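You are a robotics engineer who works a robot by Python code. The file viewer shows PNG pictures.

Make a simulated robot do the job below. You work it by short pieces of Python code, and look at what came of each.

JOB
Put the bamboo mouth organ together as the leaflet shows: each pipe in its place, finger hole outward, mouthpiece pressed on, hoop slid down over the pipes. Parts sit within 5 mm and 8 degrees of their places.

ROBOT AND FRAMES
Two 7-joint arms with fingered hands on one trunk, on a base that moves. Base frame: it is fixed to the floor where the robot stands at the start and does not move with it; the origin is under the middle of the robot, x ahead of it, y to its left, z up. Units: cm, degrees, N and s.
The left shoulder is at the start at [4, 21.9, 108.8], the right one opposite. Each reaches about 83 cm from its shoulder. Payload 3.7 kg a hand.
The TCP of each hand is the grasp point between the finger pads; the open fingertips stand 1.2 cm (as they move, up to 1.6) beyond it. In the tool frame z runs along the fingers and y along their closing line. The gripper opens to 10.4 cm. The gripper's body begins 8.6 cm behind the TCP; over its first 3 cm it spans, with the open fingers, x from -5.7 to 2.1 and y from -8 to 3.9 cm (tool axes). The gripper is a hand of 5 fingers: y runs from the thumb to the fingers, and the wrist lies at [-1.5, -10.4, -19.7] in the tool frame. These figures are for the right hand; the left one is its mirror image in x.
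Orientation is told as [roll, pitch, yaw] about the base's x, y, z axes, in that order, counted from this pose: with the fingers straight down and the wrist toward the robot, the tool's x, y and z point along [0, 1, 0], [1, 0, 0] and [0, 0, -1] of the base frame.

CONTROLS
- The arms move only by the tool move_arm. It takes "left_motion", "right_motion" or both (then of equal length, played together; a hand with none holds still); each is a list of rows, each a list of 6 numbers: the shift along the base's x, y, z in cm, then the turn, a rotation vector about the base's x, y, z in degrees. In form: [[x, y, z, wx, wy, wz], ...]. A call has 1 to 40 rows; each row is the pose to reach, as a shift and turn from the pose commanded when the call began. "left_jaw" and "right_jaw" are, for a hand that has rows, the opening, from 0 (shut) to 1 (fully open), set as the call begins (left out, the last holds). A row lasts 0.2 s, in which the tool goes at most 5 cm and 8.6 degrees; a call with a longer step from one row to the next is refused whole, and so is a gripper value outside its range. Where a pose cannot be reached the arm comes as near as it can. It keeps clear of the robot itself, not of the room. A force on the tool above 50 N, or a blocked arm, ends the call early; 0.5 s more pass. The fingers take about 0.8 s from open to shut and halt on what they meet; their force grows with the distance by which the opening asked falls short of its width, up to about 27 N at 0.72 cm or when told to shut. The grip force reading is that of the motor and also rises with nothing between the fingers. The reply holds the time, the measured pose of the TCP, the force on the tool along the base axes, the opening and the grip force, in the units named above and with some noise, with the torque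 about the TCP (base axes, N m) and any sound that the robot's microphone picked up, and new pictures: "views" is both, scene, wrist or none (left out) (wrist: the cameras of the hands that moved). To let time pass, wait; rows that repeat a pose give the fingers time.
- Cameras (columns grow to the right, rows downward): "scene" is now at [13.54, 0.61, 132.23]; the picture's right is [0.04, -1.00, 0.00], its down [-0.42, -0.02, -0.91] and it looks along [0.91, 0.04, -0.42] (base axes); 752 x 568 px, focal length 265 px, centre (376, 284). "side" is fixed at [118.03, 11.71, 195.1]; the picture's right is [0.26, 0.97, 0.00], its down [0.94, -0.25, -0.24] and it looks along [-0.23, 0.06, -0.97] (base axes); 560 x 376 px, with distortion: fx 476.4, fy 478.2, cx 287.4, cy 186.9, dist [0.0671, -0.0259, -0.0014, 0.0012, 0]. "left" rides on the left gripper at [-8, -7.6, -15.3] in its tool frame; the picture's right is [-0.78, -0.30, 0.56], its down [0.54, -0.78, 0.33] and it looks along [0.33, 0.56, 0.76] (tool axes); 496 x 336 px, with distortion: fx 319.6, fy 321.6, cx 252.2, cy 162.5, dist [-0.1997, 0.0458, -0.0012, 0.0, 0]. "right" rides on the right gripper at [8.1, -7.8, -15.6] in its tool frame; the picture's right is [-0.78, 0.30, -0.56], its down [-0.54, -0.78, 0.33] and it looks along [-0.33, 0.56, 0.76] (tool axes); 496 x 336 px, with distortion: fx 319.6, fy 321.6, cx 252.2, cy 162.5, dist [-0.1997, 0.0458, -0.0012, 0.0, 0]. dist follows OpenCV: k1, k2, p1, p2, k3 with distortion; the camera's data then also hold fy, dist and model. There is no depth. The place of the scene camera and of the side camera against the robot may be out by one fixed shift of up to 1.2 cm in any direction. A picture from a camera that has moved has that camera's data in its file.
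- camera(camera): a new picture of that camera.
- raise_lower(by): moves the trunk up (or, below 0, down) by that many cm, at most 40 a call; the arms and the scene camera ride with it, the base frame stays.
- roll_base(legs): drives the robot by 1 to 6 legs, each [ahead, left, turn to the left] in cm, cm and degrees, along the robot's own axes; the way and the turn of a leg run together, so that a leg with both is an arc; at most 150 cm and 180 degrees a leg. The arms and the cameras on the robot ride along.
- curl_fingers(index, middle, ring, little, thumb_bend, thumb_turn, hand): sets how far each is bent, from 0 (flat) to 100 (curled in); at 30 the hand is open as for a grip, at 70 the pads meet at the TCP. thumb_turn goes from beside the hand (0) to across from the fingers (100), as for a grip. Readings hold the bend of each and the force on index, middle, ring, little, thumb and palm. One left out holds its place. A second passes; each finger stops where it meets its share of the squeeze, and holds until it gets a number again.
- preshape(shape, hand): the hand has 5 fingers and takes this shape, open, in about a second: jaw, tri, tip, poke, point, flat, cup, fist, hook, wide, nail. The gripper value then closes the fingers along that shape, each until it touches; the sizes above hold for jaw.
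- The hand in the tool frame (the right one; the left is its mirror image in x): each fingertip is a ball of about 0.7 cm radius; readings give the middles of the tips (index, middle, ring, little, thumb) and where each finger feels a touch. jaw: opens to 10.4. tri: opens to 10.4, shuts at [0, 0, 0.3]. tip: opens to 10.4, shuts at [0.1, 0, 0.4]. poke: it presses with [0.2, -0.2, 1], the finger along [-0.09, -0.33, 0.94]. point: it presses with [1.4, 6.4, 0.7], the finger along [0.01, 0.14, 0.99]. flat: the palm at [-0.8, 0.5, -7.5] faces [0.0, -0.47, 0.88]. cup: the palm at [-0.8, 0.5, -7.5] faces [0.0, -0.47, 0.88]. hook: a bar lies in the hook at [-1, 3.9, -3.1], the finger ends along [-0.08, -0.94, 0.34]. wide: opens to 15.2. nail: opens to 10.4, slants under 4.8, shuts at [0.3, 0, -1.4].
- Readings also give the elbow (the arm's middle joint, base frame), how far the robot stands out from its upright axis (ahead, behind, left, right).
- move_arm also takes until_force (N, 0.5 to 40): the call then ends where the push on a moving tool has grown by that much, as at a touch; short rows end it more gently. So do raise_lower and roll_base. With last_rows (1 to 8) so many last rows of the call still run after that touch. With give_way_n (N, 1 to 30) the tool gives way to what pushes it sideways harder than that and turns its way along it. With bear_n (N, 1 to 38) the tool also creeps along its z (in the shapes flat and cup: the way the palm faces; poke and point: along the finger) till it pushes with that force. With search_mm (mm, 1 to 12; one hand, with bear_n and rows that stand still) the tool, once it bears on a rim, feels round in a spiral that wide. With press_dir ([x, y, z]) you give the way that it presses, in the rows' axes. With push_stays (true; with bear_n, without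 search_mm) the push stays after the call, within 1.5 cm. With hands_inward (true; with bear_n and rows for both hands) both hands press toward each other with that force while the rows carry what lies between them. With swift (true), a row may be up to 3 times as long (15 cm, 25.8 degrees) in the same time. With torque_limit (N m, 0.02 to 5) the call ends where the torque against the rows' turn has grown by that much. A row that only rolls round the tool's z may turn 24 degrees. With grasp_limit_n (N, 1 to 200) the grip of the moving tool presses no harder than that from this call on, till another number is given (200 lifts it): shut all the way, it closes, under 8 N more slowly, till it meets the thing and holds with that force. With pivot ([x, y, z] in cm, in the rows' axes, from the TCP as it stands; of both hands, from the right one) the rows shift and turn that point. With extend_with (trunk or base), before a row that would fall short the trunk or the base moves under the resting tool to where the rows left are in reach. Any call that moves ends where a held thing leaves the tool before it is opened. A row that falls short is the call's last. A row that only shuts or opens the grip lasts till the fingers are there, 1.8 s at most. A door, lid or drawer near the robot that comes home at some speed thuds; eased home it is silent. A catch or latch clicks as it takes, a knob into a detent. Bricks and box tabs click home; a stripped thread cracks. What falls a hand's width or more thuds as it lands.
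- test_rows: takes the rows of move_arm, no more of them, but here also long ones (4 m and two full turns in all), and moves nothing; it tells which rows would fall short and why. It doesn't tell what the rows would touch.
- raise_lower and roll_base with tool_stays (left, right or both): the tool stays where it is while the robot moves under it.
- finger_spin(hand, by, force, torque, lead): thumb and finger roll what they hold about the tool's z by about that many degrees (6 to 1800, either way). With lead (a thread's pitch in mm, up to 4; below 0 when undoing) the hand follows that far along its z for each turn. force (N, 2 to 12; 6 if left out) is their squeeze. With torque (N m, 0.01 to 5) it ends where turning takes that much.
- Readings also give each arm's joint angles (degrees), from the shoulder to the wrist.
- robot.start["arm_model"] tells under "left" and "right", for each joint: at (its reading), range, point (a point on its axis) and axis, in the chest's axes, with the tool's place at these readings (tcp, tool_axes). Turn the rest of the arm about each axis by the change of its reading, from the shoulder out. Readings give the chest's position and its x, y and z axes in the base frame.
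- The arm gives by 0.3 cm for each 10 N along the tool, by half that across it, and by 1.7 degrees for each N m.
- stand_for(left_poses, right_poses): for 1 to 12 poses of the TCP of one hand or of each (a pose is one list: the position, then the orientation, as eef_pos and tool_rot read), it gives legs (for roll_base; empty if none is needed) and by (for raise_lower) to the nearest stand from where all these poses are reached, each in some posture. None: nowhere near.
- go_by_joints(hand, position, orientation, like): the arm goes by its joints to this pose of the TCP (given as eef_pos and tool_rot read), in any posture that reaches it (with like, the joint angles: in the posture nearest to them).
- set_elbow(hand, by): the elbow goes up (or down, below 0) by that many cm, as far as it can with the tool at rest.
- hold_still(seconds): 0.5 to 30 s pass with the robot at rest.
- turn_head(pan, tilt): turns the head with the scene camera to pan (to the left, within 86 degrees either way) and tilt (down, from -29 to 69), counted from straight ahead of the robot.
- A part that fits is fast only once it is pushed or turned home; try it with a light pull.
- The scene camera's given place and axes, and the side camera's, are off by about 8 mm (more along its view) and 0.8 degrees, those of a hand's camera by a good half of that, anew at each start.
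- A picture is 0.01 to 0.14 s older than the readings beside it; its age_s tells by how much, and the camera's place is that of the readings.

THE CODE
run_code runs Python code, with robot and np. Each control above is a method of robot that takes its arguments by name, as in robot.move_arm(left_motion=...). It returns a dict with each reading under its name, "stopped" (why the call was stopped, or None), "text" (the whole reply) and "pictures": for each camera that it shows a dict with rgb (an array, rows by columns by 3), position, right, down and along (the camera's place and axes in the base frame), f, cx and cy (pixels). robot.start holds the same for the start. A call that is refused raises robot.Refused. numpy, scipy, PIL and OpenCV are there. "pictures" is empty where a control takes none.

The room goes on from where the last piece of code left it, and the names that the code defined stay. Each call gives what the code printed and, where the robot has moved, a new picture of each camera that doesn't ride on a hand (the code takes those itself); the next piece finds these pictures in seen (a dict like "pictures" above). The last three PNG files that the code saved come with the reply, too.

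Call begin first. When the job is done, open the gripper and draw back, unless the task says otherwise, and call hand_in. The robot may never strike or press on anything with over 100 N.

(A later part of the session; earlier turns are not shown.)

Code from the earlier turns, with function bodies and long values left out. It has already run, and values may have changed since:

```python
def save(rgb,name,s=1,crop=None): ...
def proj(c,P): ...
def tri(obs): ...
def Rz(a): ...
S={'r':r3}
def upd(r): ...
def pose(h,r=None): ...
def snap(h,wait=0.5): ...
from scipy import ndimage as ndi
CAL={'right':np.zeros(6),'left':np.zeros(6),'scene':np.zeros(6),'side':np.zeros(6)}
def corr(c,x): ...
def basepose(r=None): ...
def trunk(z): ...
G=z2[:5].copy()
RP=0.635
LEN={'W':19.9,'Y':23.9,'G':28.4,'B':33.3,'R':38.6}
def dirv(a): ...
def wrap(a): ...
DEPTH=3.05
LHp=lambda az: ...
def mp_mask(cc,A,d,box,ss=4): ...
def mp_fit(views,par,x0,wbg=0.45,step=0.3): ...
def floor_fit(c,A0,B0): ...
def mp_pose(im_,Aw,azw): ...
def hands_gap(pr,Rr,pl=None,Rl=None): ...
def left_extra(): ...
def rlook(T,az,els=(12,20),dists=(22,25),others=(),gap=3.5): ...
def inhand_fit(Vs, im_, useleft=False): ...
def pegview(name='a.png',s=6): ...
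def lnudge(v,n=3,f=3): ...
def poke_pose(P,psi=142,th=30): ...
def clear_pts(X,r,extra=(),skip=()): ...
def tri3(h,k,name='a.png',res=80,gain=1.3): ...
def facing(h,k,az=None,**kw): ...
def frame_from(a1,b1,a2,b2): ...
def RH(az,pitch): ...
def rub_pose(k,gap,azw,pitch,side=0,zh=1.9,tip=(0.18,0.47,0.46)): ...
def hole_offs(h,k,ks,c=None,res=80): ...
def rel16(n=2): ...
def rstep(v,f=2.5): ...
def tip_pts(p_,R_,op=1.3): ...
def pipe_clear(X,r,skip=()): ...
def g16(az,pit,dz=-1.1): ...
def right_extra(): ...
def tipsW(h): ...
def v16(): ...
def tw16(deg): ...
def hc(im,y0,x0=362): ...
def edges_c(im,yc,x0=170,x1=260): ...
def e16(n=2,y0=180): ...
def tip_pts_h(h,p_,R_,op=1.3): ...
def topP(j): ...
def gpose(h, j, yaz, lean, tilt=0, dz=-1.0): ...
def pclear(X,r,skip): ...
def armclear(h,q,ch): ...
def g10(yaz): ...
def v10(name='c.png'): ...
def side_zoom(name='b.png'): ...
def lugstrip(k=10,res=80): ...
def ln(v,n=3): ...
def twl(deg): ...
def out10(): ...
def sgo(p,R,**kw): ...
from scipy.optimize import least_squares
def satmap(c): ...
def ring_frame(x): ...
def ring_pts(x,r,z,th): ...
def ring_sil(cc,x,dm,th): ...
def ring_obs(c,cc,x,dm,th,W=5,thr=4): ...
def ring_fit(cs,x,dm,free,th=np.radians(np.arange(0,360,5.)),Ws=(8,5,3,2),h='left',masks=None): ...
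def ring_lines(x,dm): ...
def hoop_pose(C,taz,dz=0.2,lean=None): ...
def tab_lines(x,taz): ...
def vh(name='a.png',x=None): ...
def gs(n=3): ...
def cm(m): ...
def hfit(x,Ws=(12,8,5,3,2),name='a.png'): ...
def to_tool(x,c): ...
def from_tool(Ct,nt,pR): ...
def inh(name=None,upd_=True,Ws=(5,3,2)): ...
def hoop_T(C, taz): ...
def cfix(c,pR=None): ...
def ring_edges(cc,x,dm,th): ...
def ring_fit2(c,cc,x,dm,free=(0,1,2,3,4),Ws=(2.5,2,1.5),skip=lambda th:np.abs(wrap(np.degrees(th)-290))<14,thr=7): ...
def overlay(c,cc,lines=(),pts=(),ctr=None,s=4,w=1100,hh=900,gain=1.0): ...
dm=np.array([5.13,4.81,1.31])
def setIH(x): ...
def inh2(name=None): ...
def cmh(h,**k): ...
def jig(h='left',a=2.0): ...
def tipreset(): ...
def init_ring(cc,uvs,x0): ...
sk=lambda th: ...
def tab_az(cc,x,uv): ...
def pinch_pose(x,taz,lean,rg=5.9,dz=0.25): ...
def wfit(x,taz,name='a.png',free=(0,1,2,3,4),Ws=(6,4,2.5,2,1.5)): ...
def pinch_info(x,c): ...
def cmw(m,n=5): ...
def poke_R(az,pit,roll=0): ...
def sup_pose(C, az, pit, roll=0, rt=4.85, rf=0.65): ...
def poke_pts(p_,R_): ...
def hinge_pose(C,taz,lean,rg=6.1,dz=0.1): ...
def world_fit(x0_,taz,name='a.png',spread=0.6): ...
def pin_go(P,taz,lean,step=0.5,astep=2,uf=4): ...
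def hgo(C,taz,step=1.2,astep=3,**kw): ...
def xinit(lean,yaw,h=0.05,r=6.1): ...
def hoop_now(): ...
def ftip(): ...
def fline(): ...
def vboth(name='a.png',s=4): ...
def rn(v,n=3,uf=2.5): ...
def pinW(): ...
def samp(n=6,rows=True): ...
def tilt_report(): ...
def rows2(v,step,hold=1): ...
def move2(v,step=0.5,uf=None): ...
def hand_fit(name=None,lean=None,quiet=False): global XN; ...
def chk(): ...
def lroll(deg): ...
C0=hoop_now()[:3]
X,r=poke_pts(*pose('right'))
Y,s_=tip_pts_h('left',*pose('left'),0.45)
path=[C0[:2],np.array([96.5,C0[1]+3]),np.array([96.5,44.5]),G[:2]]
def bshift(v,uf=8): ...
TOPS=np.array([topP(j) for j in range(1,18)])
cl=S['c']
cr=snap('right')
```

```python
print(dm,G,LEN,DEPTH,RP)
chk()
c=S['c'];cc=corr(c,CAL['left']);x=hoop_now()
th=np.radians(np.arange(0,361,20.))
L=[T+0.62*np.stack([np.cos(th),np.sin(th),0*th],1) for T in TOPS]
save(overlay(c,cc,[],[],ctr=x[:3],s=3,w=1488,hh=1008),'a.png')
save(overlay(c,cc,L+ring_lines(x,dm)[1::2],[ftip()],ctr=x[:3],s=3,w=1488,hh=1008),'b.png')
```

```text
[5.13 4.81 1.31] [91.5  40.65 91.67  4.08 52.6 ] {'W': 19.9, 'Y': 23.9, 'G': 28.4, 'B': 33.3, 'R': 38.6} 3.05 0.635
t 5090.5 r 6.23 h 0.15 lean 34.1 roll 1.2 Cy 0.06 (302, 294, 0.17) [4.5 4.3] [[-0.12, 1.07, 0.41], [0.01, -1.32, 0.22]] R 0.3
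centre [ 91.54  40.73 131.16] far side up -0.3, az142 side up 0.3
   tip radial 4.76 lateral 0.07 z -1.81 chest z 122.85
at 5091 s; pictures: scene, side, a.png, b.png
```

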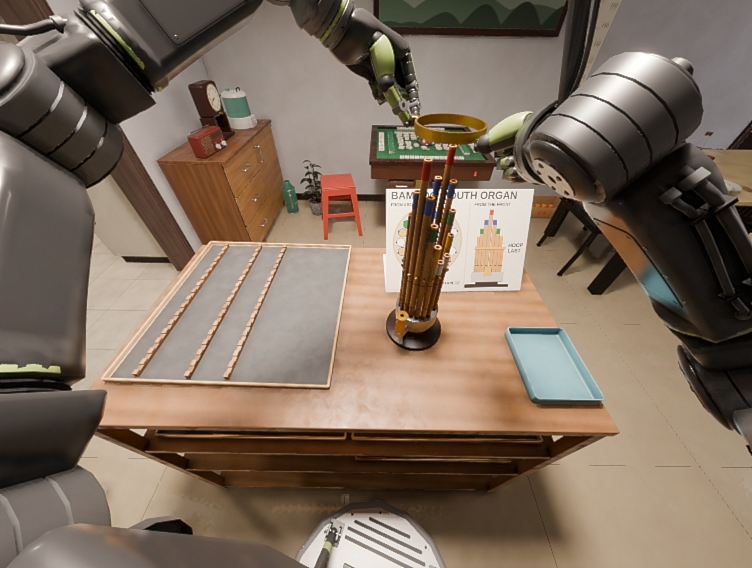

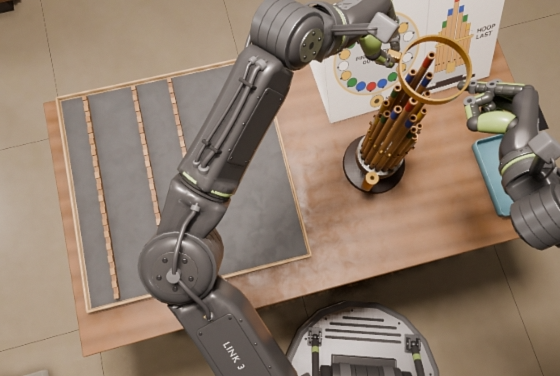

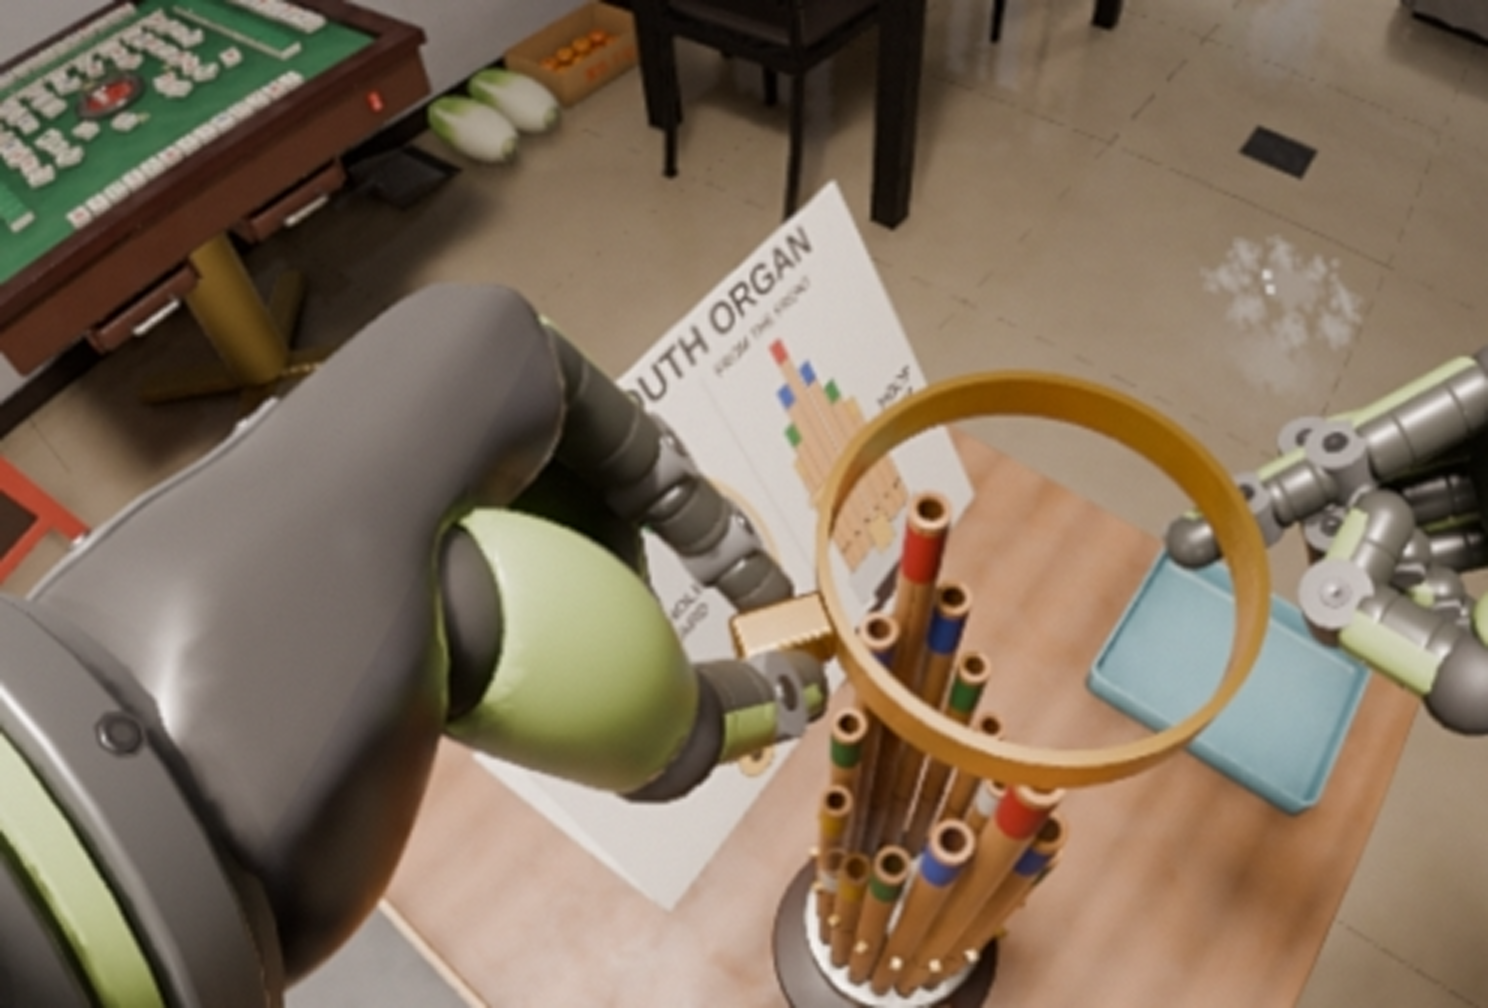

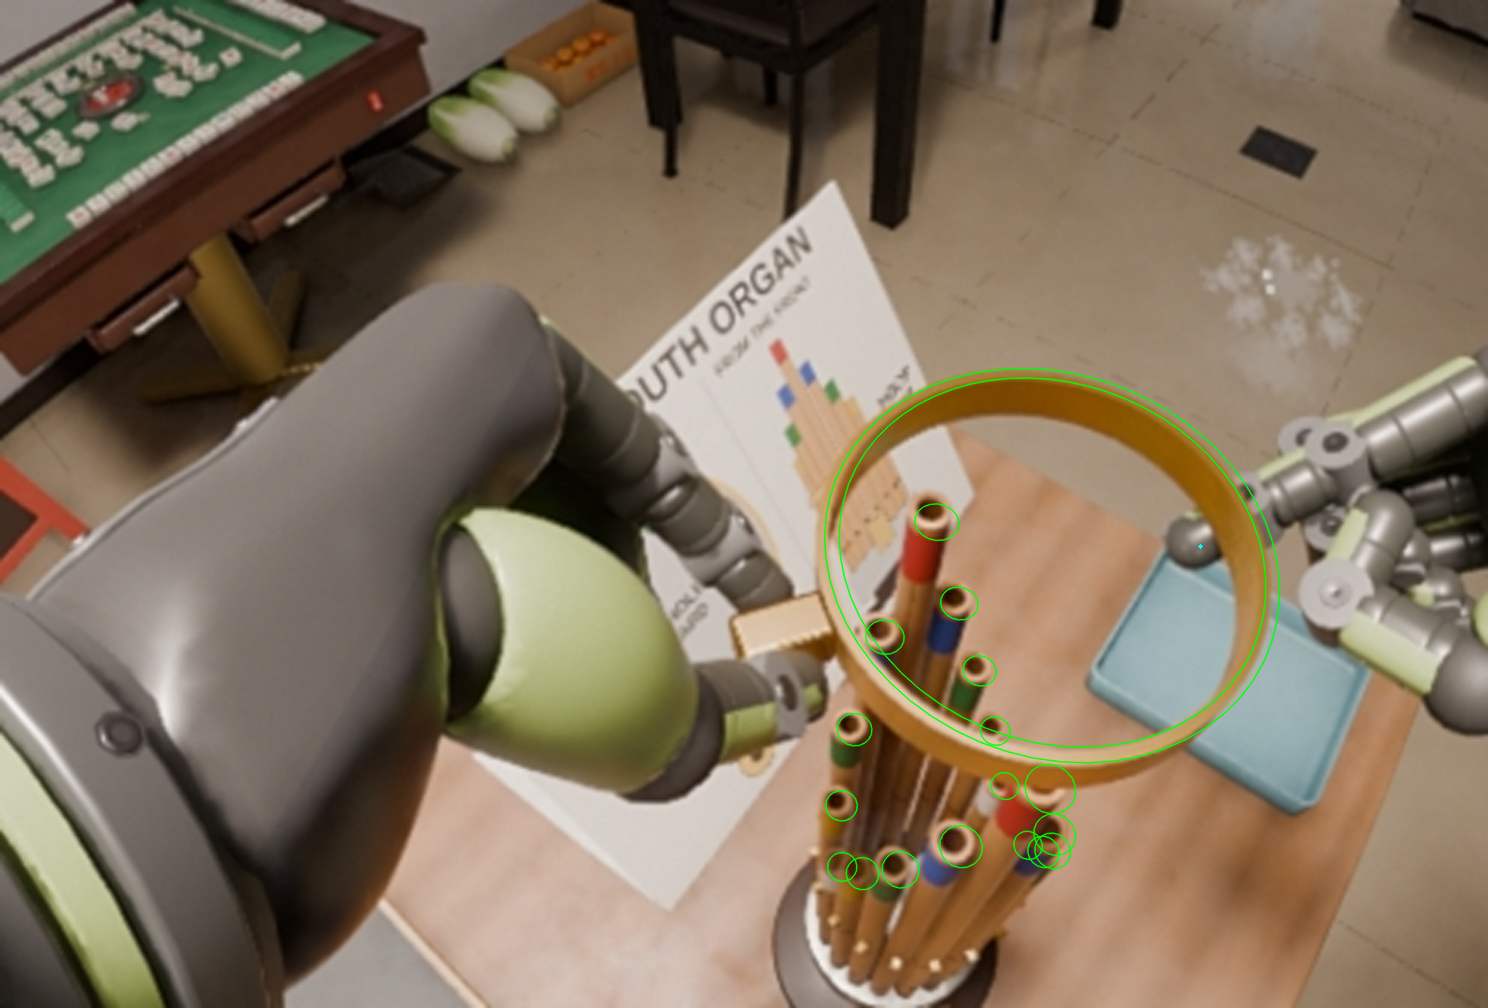

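```python
TH12=np.radians(np.arange(0,360,20.));CIR=np.stack([np.cos(TH12),np.sin(TH12),0*TH12],1)
def occl_ring(cc,x,P,m=0.15):
    # is the sight line to P blocked by the ring's wall?
    C,Rr=ring_frame(x);o=Rr.T@(cc['position']-C);q=Rr.T@(P-C);t=np.linspace(0,1,400)[:,None];L=o+t*(q-o);rr=np.hypot(L[:,0],L[:,1])
    return bool(((abs(L[:,2])<dm[2]/2+m)&(rr>dm[1]-m)&(rr<dm[0]+m)).any())
def occl_pipes(cc,j,P):
    o=cc['position'];t=np.linspace(0,1,600)[:,None];L=o+t*(P-o)
    for k,T in enumerate(TOPS):
        if k!=j and ((np.hypot(*(L[:,:2]-T[:2]).T)<0.62)&(L[:,2]<T[2])).any(): return True
    return False
def find_tops(c,cc,x,W=5,d0_=(0,0)):
    g=ndi.gaussian_filter(c['rgb'].astype(float).mean(2),0.4);out={}
    for j,T in enumerate(TOPS):
        if cc['position'][2]<T[2]+3: continue
        u=proj(cc,T)[0]
        if not(10<u[0]<486 and 10<u[1]<326): continue
        if (T-cc['position'])@cc['along']<5: continue
        if sum(occl_ring(cc,x,T+0.5*d,0.1) or occl_pipes(cc,j,T+0.5*d) for d in CIR[::3])>0: continue
        A=proj(cc,T+0.52*CIR);B=proj(cc,T+0.27*CIR);best=np.array(d0_,float)
        for w,st in ((W,0.5),(0.5,0.1)):
            s_=np.arange(-w,w+1e-6,st);D=np.stack(np.meshgrid(s_,s_),-1).reshape(-1,2)+best
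            f=lambda Q:ndi.map_coordinates(g,[(Q[None,:,1]+D[:,1:2]),(Q[None,:,0]+D[:,0:1])],order=1)
            a=f(A);b=f(B);sc=a.mean(1)-b.mean(1)-0.5*a.std(1);i=sc.argmax();best=D[i];q=sc[i]
        out[j]=(u+best,best,q)
    return out
def org_fit(c,cc,x,sp=0.2,sr=0.4,qmin=18,show=False):
    ft=find_tops(c,cc,x);js=[j for j in ft if ft[j][2]>qmin]
    if len(js)>=3:
        md=np.median([ft[j][1] for j in js],0);ft=find_tops(c,cc,x,2.5,md);js=[j for j in ft if ft[j][2]>qmin]
    U=np.array([ft[j][0] for j in js]);sg=np.array([0.3+0.02*(TOPS[j][2]-105) for j in js])
    def f(v): return np.r_[((proj(corr(cc,v),TOPS[js])-U)/sg[:,None]).ravel(),v[:3]/sp,v[3:]/sr]
    so=least_squares(f,np.zeros(6),loss='soft_l1');c2=corr(cc,so.x)
    if show:
        for j in js: print(j+1,(ft[j][0]-proj(c2,TOPS[j])[0]).round(1),round(ft[j][2]),end=' | ')
        print();print('cam corr',so.x.round(2))
    return c2,js,ft
def cam_of(c,pR):
    return cfix(c,pR)
def rel_fit(show=False,name=None):
    hand_fit(quiet=True);c=S['c'];cc=cfix(c,c['tcp']);x=hoop_now()
    c2,js,ft=org_fit(c,cc,x,show=show)
    Rc=np.stack([cc['right'],cc['down'],cc['along']],1);R2=np.stack([c2['right'],c2['down'],c2['along']],1);M=R2@Rc.T
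    C,Rr=ring_frame(x);C2=c2['position']+M@(C-cc['position']);n=M@Rr[:,2];x2=from_tool(np.zeros(3),n,(C2,np.eye(3)))
    S['xo']=x2;S['c2']=c2;e=C2-[G[0],G[1],0];h=S['hf']
    print('off: radial(far+) %.2f lat(142+) %.2f z %.2f | far up %.1f, 142 up %.1f | n %d | read %s | r %.2f h %.2f lean %.1f Cy %.2f'%(e@dirv(52.6),e@dirv(142.6),C2[2],np.degrees(-n@dirv(52.6)),np.degrees(-n@dirv(142.6)),len(js),x[:3].round(2),h['r'],h['h'],h['lean'],h['cy']),h['st'],'ff',np.array(S['r']['left_finger forces'])[[0,4]],S['r']['right_finger forces'][0])
    if name: save(overlay(c,c2,[TOPS[j]+0.62*np.vstack([CIR,CIR[:1]]) for j in js]+ring_lines(x2,dm)[1::2],[ftip()],ctr=x2[:3]-[0,0,1],s=4.5,w=1150,hh=1000),name)
    return np.array([e@dirv(52.6),e@dirv(142.6),C2[2]])
for i in range(4): rel_fit(show=True,name='a.png')
```

```text
3 [-0.1 -0.1] 81 | 4 [0.1 0. ] 71 | 5 [ 0.5 -1.6] 113 | 7 [0.2 0.2] 103 | 8 [0.1 0.1] 78 | 10 [-0.1  0. ] 28 | 11 [-0.1 -0. ] 85 | 12 [-0.3  0.1] 114 | 
cam corr [ 0.01  0.26  0.1  -0.09  0.02 -0.29]
off: radial(far+) 0.06 lat(142+) -0.18 z 130.91 | far up -0.2, 142 up -0.1 | n 8 | read [ 91.58  40.7  131.14] | r 6.23 h 0.15 lean 33.9 Cy 0.02 (306, 288, 0.16) ff [4.6 4.4] 0.5
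3 [-0.1 -0. ] 79 | 4 [0.1 0. ] 68 | 5 [ 0.4 -1.6] 109 | 7 [0.1 0.2] 101 | 8 [0. 0.] 73 | 10 [-0.1 -0. ] 28 | 11 [-0.1  0. ] 81 | 12 [-0.2  0.1] 109 | 
cam corr [ 0.01  0.26  0.1  -0.12  0.06 -0.21]
off: radial(far+) 0.06 lat(142+) -0.24 z 130.93 | far up -0.1, 142 up -0.0 | n 8 | read [ 91.6   40.67 131.17] | r 6.23 h 0.14 lean 33.8 Cy -0.04 (307, 295, 0.16) ff [4.5 4.4] 0.5
3 [-0.2 -0.1] 79 | 4 [0.1 0.1] 70 | 5 [ 0.5 -1.6] 109 | 7 [0.2 0.2] 101 | 8 [0.  0.1] 77 | 10 [-0.  0.] 30 | 11 [-0.1  0. ] 84 | 12 [-0.2  0.1] 110 | 
cam corr [ 0.01  0.26  0.11 -0.13  0.07 -0.21]
off: radial(far+) 0.07 lat(142+) -0.24 z 130.92 | far up -0.1, 142 up 0.0 | n 8 | read [ 91.6   40.68 131.16] | r 6.23 h 0.15 lean 33.8 Cy -0.03 (306, 293, 0.17) ff [4.5 4.4] 0.5
3 [-0.2 -0. ] 76 | 4 [ 0.1 -0. ] 66 | 5 [ 0.5 -1.6] 106 | 7 [0.2 0.2] 98 | 8 [0.  0.1] 76 | 10 [-0.1  0.1] 29 | 11 [-0.1 -0. ] 80 | 12 [-0.3  0.1] 103 | 
cam corr [ 0.01  0.27  0.13 -0.05  0.06 -0.29]
off: radial(far+) 0.07 lat(142+) -0.23 z 130.91 | far up -0.1, 142 up -0.1 | n 8 | read [ 91.62  40.67 131.16] | r 6.23 h 0.14 lean 33.8 Cy -0.04 (305, 293, 0.17) ff [4.5 4.4] 0.5
at 5093 s; pictures: scene, side, a.png
```

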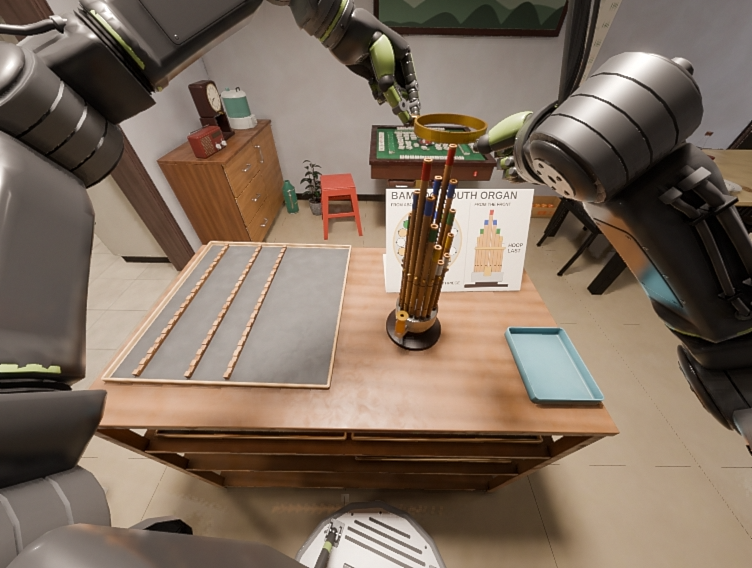

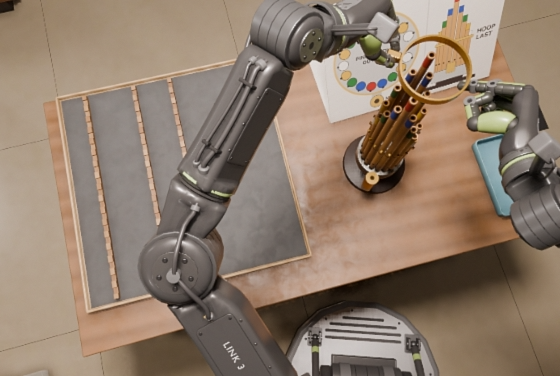

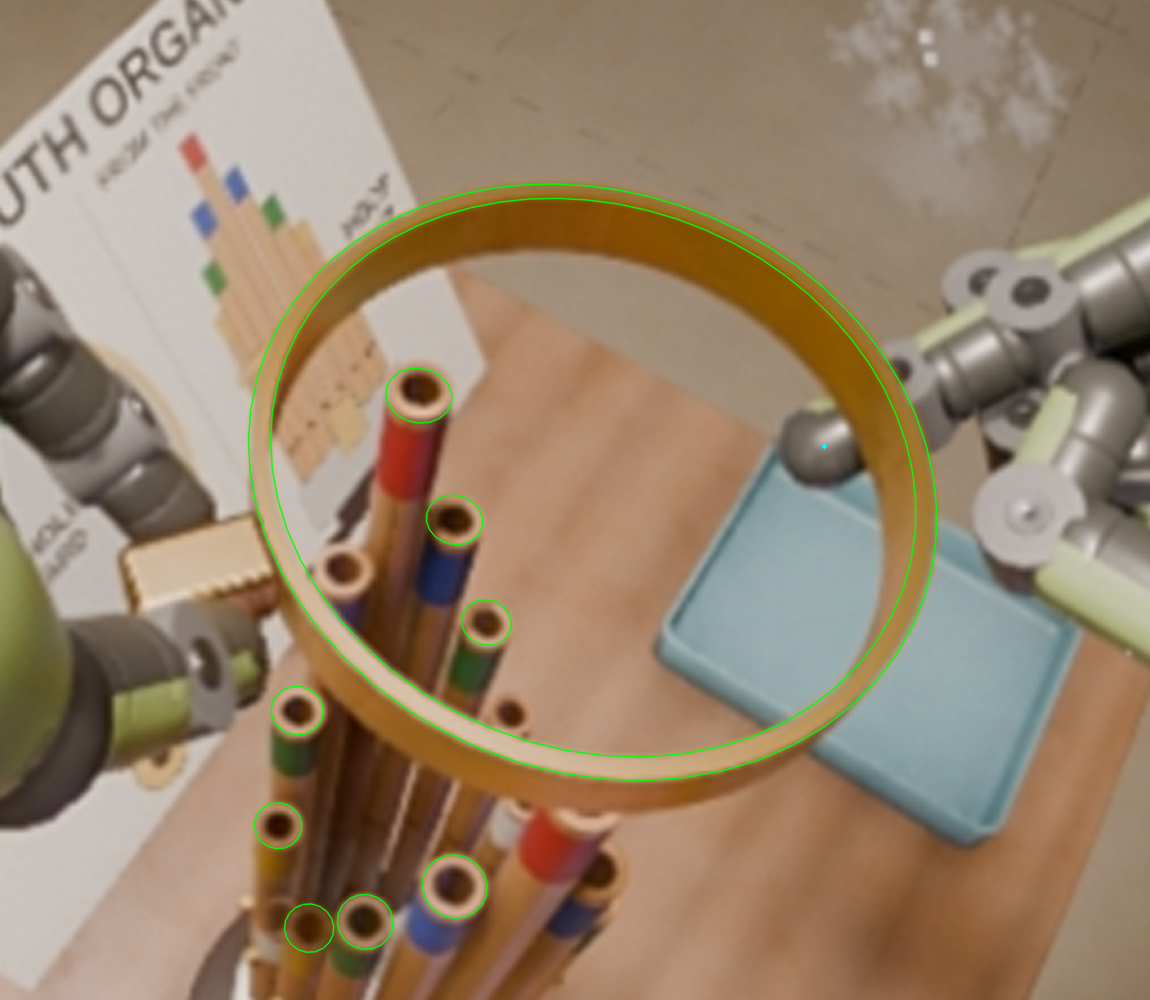

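```python
cr=snap('right');S['cr']=cr;ccr=corr(cr,CAL['right']);x2=S['xo']
save(overlay(cr,ccr,[T+0.62*np.vstack([CIR,CIR[:1]]) for T in TOPS]+ring_lines(x2,dm)[1::2],[ftip()],ctr=x2[:3],s=3,w=1488,hh=1008),'a.png')
print(ccr['position'],S['c2']['position'])
```

```text
[107.84  43.19 143.61] [ 94.28  28.3  149.23]
at 5093 s; pictures: scene, side, a.png
```

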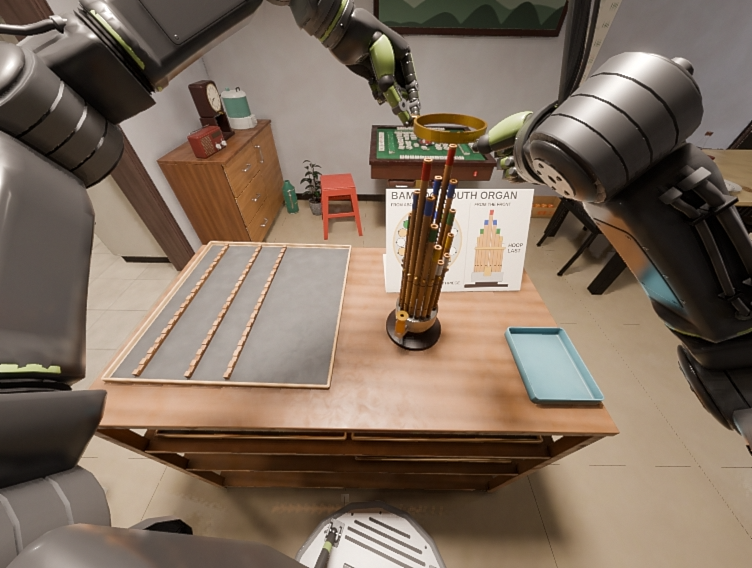

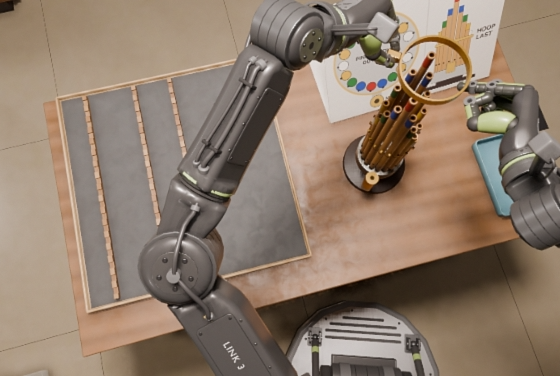

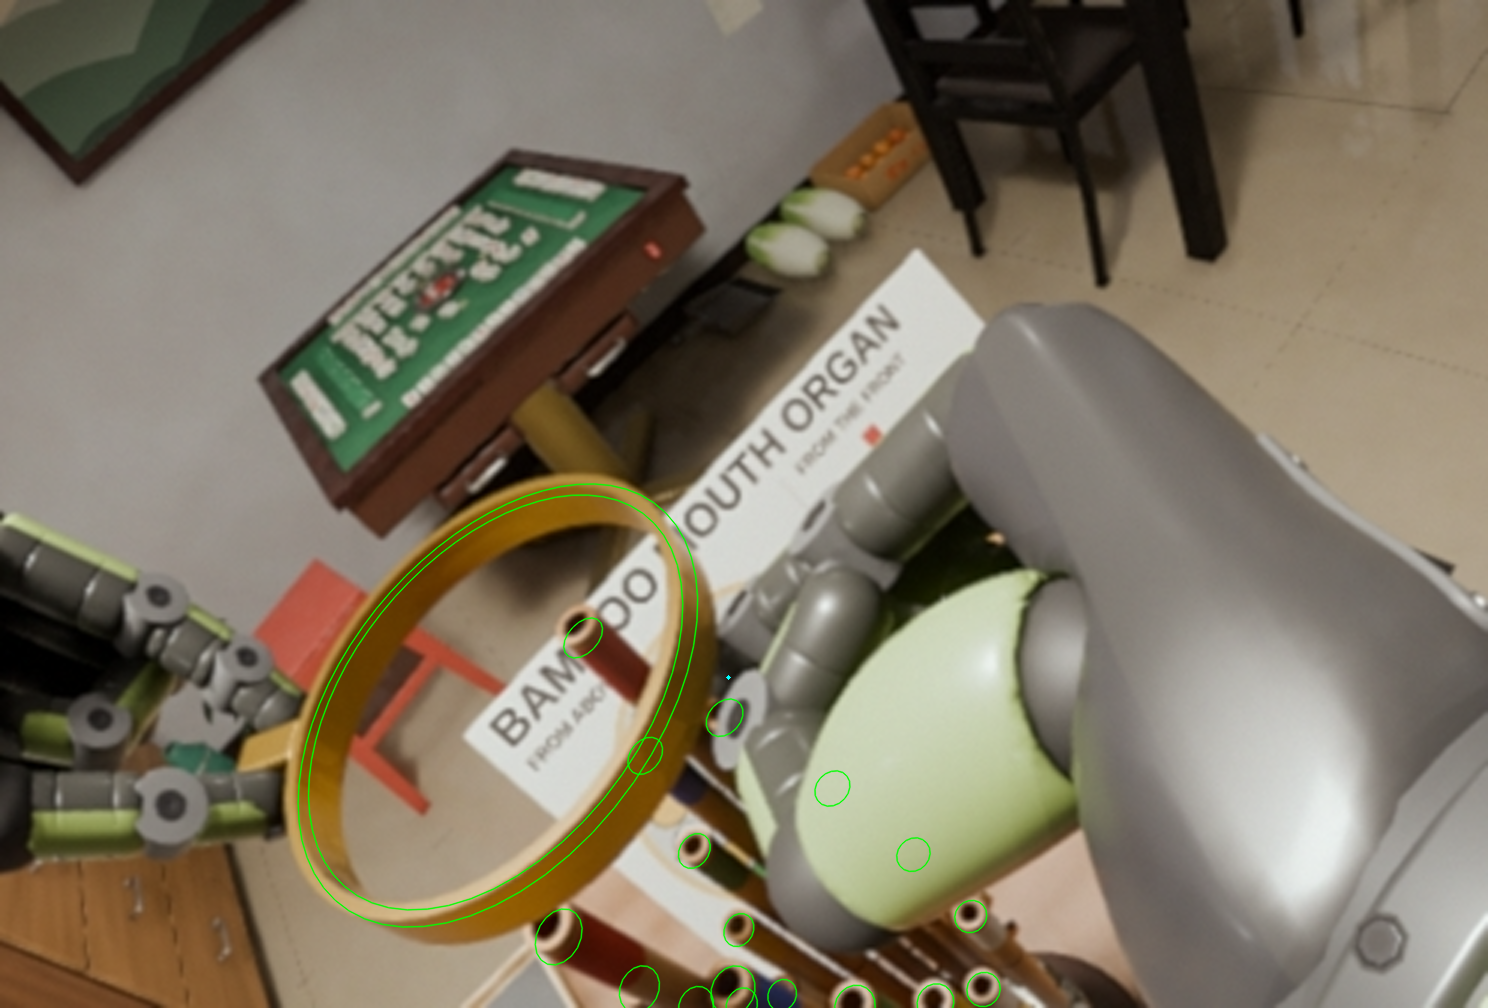

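```python
def down(d,uf=2.0):
    r=upd(robot.raise_lower(by=-float(d),until_force=uf))
    if r['stopped']: print('STOP',r['stopped'])
    return r
def movecam(cc,xa,xb):
    Ca,Ra=ring_frame(xa);Cb,Rb=ring_frame(xb);M=Rb@Ra.T;d=dict(cc);d['position']=Cb+M@(cc['position']-Ca)
    for k in ('right','down','along'): d[k]=M@cc[k]
    return d
def right_ring(x0_):
    cr=snap('right');S['cr']=cr;cc=corr(cr,CAL['right']);best=None
    sk=lambda th:(np.abs(wrap(np.degrees(th)-232.6))<14)
    for d in [(0,0,0)]+[(a,b,c_) for a in (-0.2,0.2) for b in (-0.2,0.2) for c_ in (-0.2,0.2)]:
        x,_,st=ring_fit2(cr,cc,np.array(x0_,float)+[*d,0,0],dm,Ws=(4,3,2,1.5),skip=sk,thr=5)
        if best is None or st[1]>best[1][1]: best=(x,st)
        if st[1]>235: break
    return cr,cc,best[0],best[1]
down(1.5);rel_fit(show=True)
x=hoop_now();cr,ccr,xr,st=right_ring(x);print(x.round(2),xr.round(2),st)
cl=S['c'];ccl=cfix(cl,cl['tcp']);cr2=movecam(ccr,xr,x)
fl=find_tops(cl,ccl,x);fr=find_tops(cr,cr2,x,W=6)
print({j+1:(v[1].round(1),round(v[2])) for j,v in fl.items()});print({j+1:(v[1].round(1),round(v[2])) for j,v in fr.items()})
for j in fl:
    if j in fr and fl[j][2]>18 and fr[j][2]>18:
        P,e=tri([(ccl,*fl[j][0]),(cr2,*fr[j][0])]);print(j+1,(P-TOPS[j]).round(2),np.round(e,2),'radial in ring %.2f'%np.hypot(*(P-x[:3])[:2]))
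a=overlay(cl,ccl,[TOPS[j]+0.62*np.vstack([CIR,CIR[:1]]) for j in fl]+ring_lines(x,dm)[1::2],[],ctr=x[:3]-[0,0,1],s=4,w=750,hh=900)
b=overlay(cr,cr2,[TOPS[j]+0.62*np.vstack([CIR,CIR[:1]]) for j in fr]+ring_lines(x,dm)[1::2],[],ctr=x[:3]-[0,0,1],s=4,w=750,hh=900)
save(np.hstack([a,b]),'a.png')
```

```text
2 [ 0.  -0.2] 88 | 3 [-0.2  0.2] 89 | 4 [-0.   0.1] 68 | 5 [ 0.4 -1.6] 117 | 6 [ 0.2 -0. ] 106 | 8 [0.1 0. ] 89 | 10 [-0.1  0. ] 48 | 11 [-0.1  0.2] 98 | 12 [-0.2  0.1] 119 | 
cam corr [ 0.02  0.15  0.17 -0.08  0.05 -0.22]
off: radial(far+) 0.04 lat(142+) -0.20 z 129.41 | far up -0.0, 142 up 0.1 | n 9 | read [ 91.65  40.57 129.64] | r 6.23 h 0.15 lean 33.7 Cy 0.04 (306, 298, 0.18) ff [4.6 4.5] 0.5
[ 91.65  40.57 129.64  -0.02   0.24] [ 91.55  40.55 129.73   0.23  -0.37] (289, 239, 0.23)
{2: (array([-0.3, -1.2]), 88), 3: (array([-0.4, -1.1]), 89), 4: (array([-0.2, -1.5]), 68), 5: (array([ 0.3, -3.7]), 117), 6: (array([-0.1, -1.7]), 106), 8: (array([-0.5, -1.1]), 89), 10: (array([-0.8, -1. ]), 48), 11: (array([-0.7, -0.9]), 98), 12: (array([-0.6, -1.1]), 119)}
{1: (array([4.6, 6.1]), 21), 2: (array([-4. , -4.5]), -1), 3: (array([-5.3, -1.2]), 13), 5: (array([-2. , -3.2]), 92), 7: (array([-1. , -0.9]), 105), 8: (array([-1.5, -0.9]), 88), 14: (array([-1.5, -0.8]), 86), 17: (array([-1.5, -0.3]), 111)}
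5 [-0.06  0.08  0.32] [0.02 0.02] radial in ring 4.35
8 [-0.07 -0.01  0.24] [0.02 0.02] radial in ring 4.22
at 5096 s; pictures: scene, side, a.png
```

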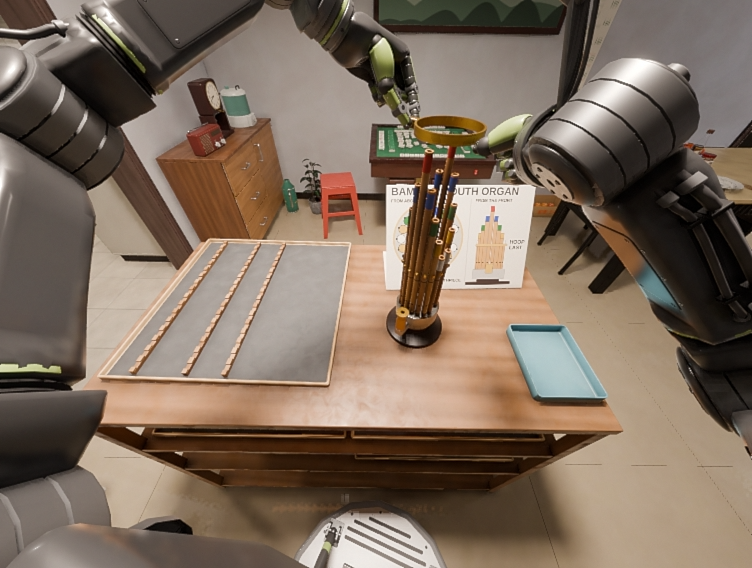

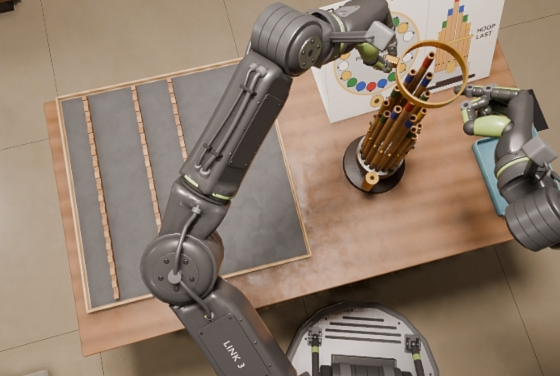

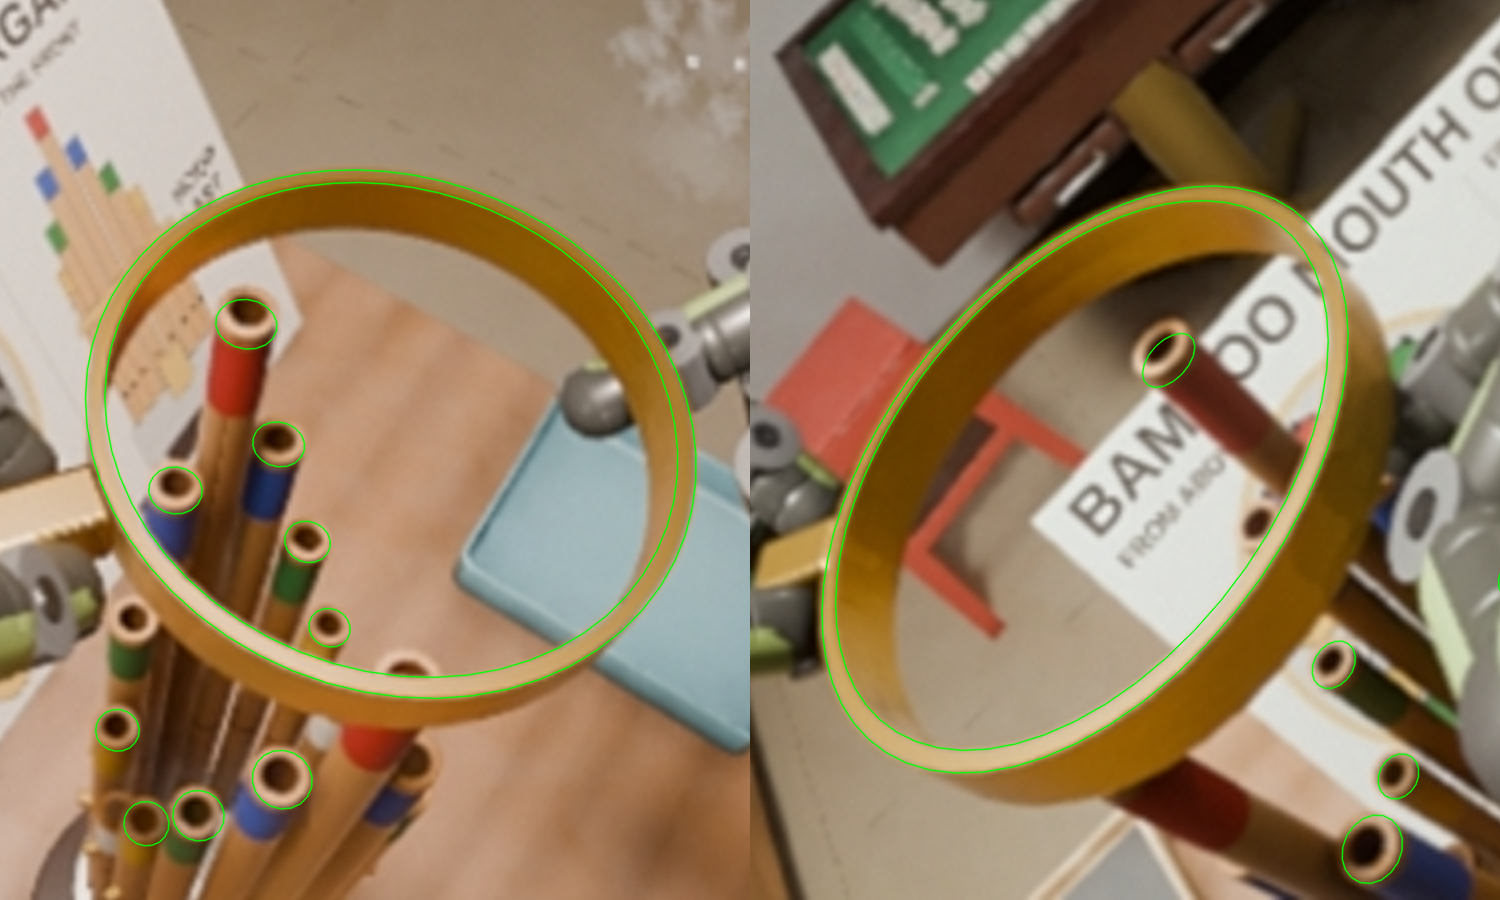

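```python
def both_fit(name='a.png',show=False):
    e=rel_fit(show=show)
    x=hoop_now();cr,ccr,xr,st=right_ring(x);cl=S['c'];ccl=cfix(cl,cl['tcp']);cr2=movecam(ccr,xr,x)
    # right-camera-only estimate
    try:
        c3,js,_=org_fit(cr,ccr,xr)
        Rc=np.stack([ccr['right'],ccr['down'],ccr['along']],1);R2=np.stack([c3['right'],c3['down'],c3['along']],1);C2=c3['position']+R2@Rc.T@(xr[:3]-ccr['position']);d=C2-[G[0],G[1],0]
        print('  right cam: radial %.2f lat %.2f z %.2f n %d'%(d@dirv(52.6),d@dirv(142.6),d[2],len(js)),st)
    except Exception as ex: print('  right cam: none',st)
    fl=find_tops(cl,ccl,x);fr=find_tops(cr,cr2,x,W=6);o=[]
    for j in fl:
        if j in fr and fl[j][2]>30 and fr[j][2]>40:
            P,er=tri([(ccl,*fl[j][0]),(cr2,*fr[j][0])]);d=(P-x[:3])-(TOPS[j]-[G[0],G[1],0])*[1,1,0]
            print('  pipe',j+1,'radial in ring %.2f'%np.hypot(*(P-x[:3])[:2]),'implies ring off rad %.2f lat %.2f; dz %.2f err %.2f'%(-d@dirv(52.6),-d@dirv(142.6),P[2]-x[2],er[0]))
    v=ftip()-x[:3];print('  tip radial %.2f lateral %.2f z %.2f'%(v@dirv(52.6),v@dirv(142.6),v[2]),'chest',S['r']['chest position'][2])
    if name:
        a=overlay(cl,ccl,[],[],ctr=x[:3]-[0,0,1],s=4,w=750,hh=900);b=overlay(cr,cr2,[],[],ctr=x[:3]-[0,0,1],s=4,w=750,hh=900);save(np.hstack([a,b]),name)
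    return e
move2(0.24*dirv(150),step=0.08,uf=3)
both_fit();rel_fit();
```

```text
off: radial(far+) 0.04 lat(142+) -0.11 z 129.51 | far up 0.5, 142 up 0.1 | n 10 | read [ 91.53  40.75 129.76] | r 6.22 h 0.15 lean 33.1 Cy -0.08 (303, 295, 0.16) ff [4.5 4.3] 0.5
  right cam: radial 0.01 lat 0.03 z 129.51 n 4 (288, 240, 0.22)
  pipe 5 radial in ring 4.23 implies ring off rad 0.00 lat -0.15; dz -2.18 err 0.05
  pipe 7 radial in ring 4.23 implies ring off rad 0.07 lat -0.15; dz -12.65 err 0.06
  pipe 8 radial in ring 4.21 implies ring off rad 0.08 lat -0.17; dz -17.13 err 0.06
  tip radial 4.82 lateral -0.11 z -1.85 chest 121.75
off: radial(far+) 0.05 lat(142+) 0.13 z 129.41 | far up -0.2, 142 up 0.0 | n 9 | read [ 91.34  40.9  129.68] | r 6.24 h 0.15 lean 33.9 Cy 0.16 (307, 293, 0.17) ff [4.5 4.4] 0.3
at 5098 s; pictures: scene, side, a.png
```

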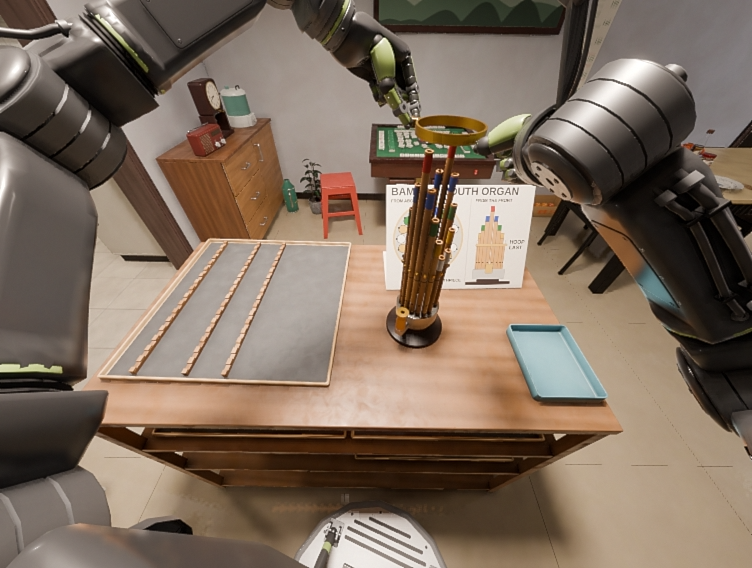

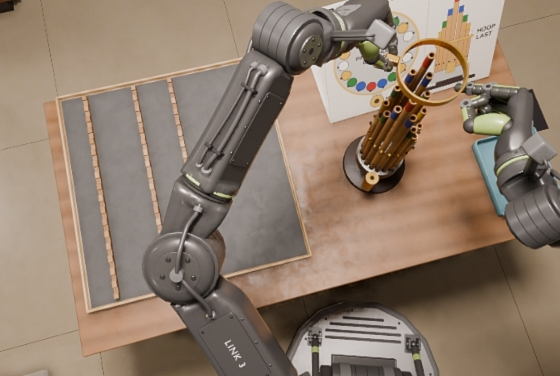

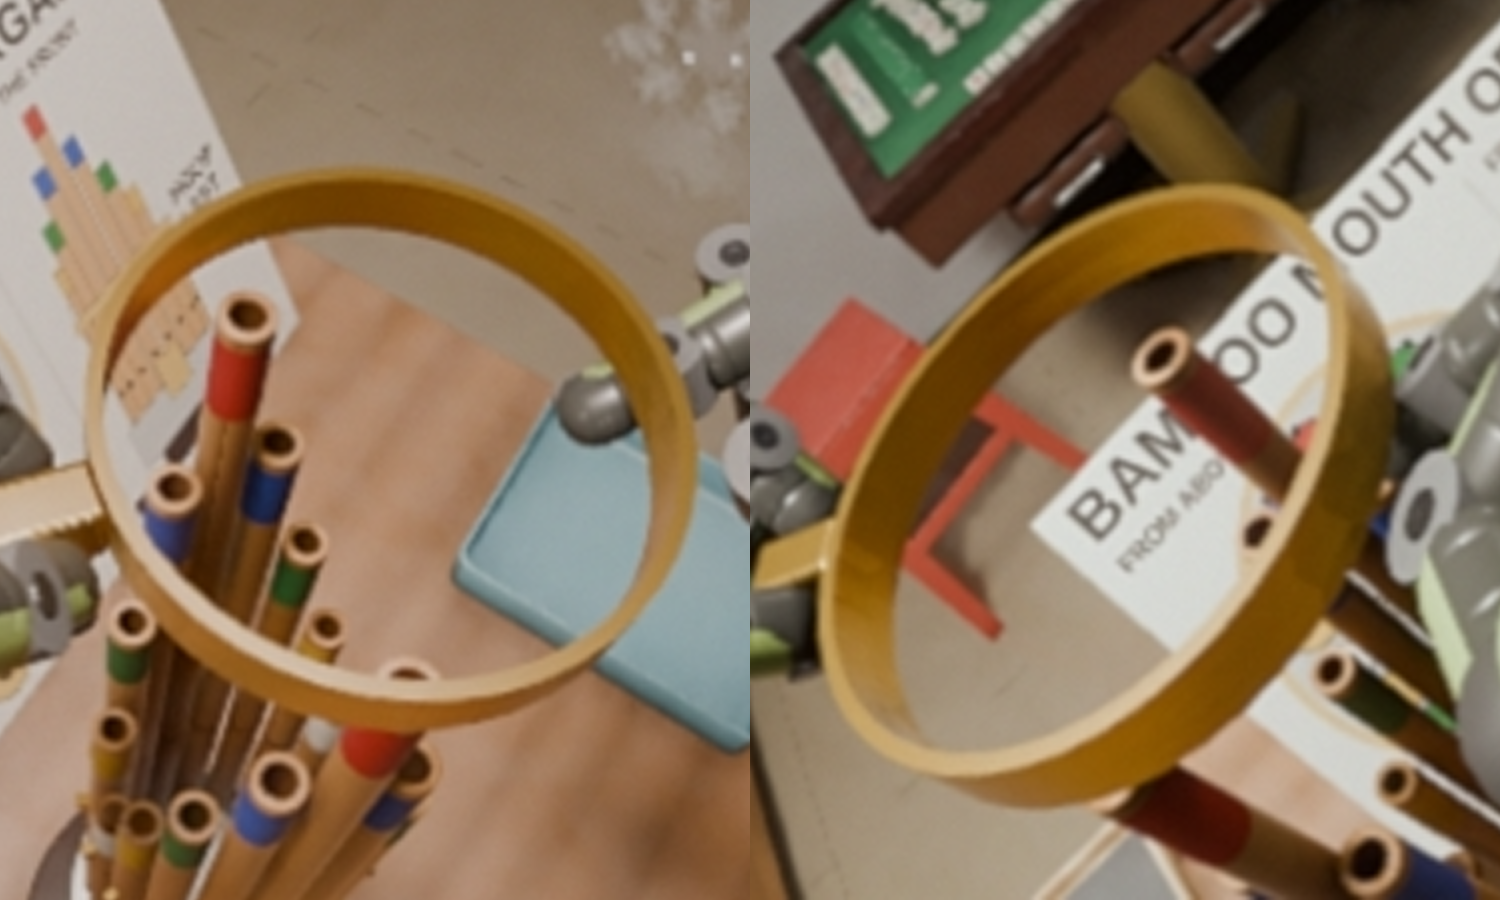

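```python
down(1.1)
for i in range(5): rel_fit()
both_fit()
```

```text
off: radial(far+) 0.04 lat(142+) 0.15 z 128.33 | far up -0.3, 142 up 0.1 | n 9 | read [ 91.23  40.88 128.58] | r 6.24 h 0.15 lean 34.1 Cy 0.10 (308, 293, 0.18) ff [4.6 4.4] 0.4
off: radial(far+) 0.01 lat(142+) 0.01 z 128.37 | far up -0.1, 142 up -0.1 | n 9 | read [ 91.34  40.77 128.63] | r 6.23 h 0.14 lean 33.9 Cy -0.04 (307, 296, 0.16) ff [4.6 4.4] 0.4
off: radial(far+) 0.01 lat(142+) 0.12 z 128.34 | far up -0.4, 142 up -0.0 | n 9 | read [ 91.25  40.85 128.59] | r 6.24 h 0.15 lean 34.2 Cy 0.07 (307, 292, 0.17) ff [4.4 4.4] 0.3
off: radial(far+) 0.02 lat(142+) 0.05 z 128.36 | far up -0.2, 142 up -0.0 | n 9 | read [ 91.31  40.81 128.59] | r 6.23 h 0.15 lean 34.0 Cy 0.01 (309, 301, 0.15) ff [4.6 4.5] 0.4
off: radial(far+) 0.02 lat(142+) 0.02 z 128.37 | far up -0.2, 142 up -0.0 | n 9 | read [ 91.33  40.8  128.6 ] | r 6.23 h 0.15 lean 33.9 Cy -0.02 (309, 297, 0.15) ff [4.5 4.4] 0.4
off: radial(far+) 0.02 lat(142+) 0.14 z 128.32 | far up -0.5, 142 up 0.0 | n 9 | read [ 91.24  40.88 128.57] | r 6.24 h 0.15 lean 34.3 Cy 0.09 (309, 299, 0.18) ff [4.5 4.3] 0.3
  right cam: radial -0.12 lat 0.12 z 128.31 n 5 (288, 232, 0.2)
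  pipe 5 radial in ring 4.03 implies ring off rad -0.04 lat 0.04; dz -1.05 err 0.01
  pipe 6 radial in ring 4.02 implies ring off rad -0.01 lat 0.06; dz -6.47 err 0.03
  pipe 8 radial in ring 4.07 implies ring off rad 0.03 lat 0.11; dz -15.75 err 0.02
  tip radial 4.85 lateral -0.42 z -1.80 chest 120.4
at 5103 s; pictures: scene, side, a.png
```

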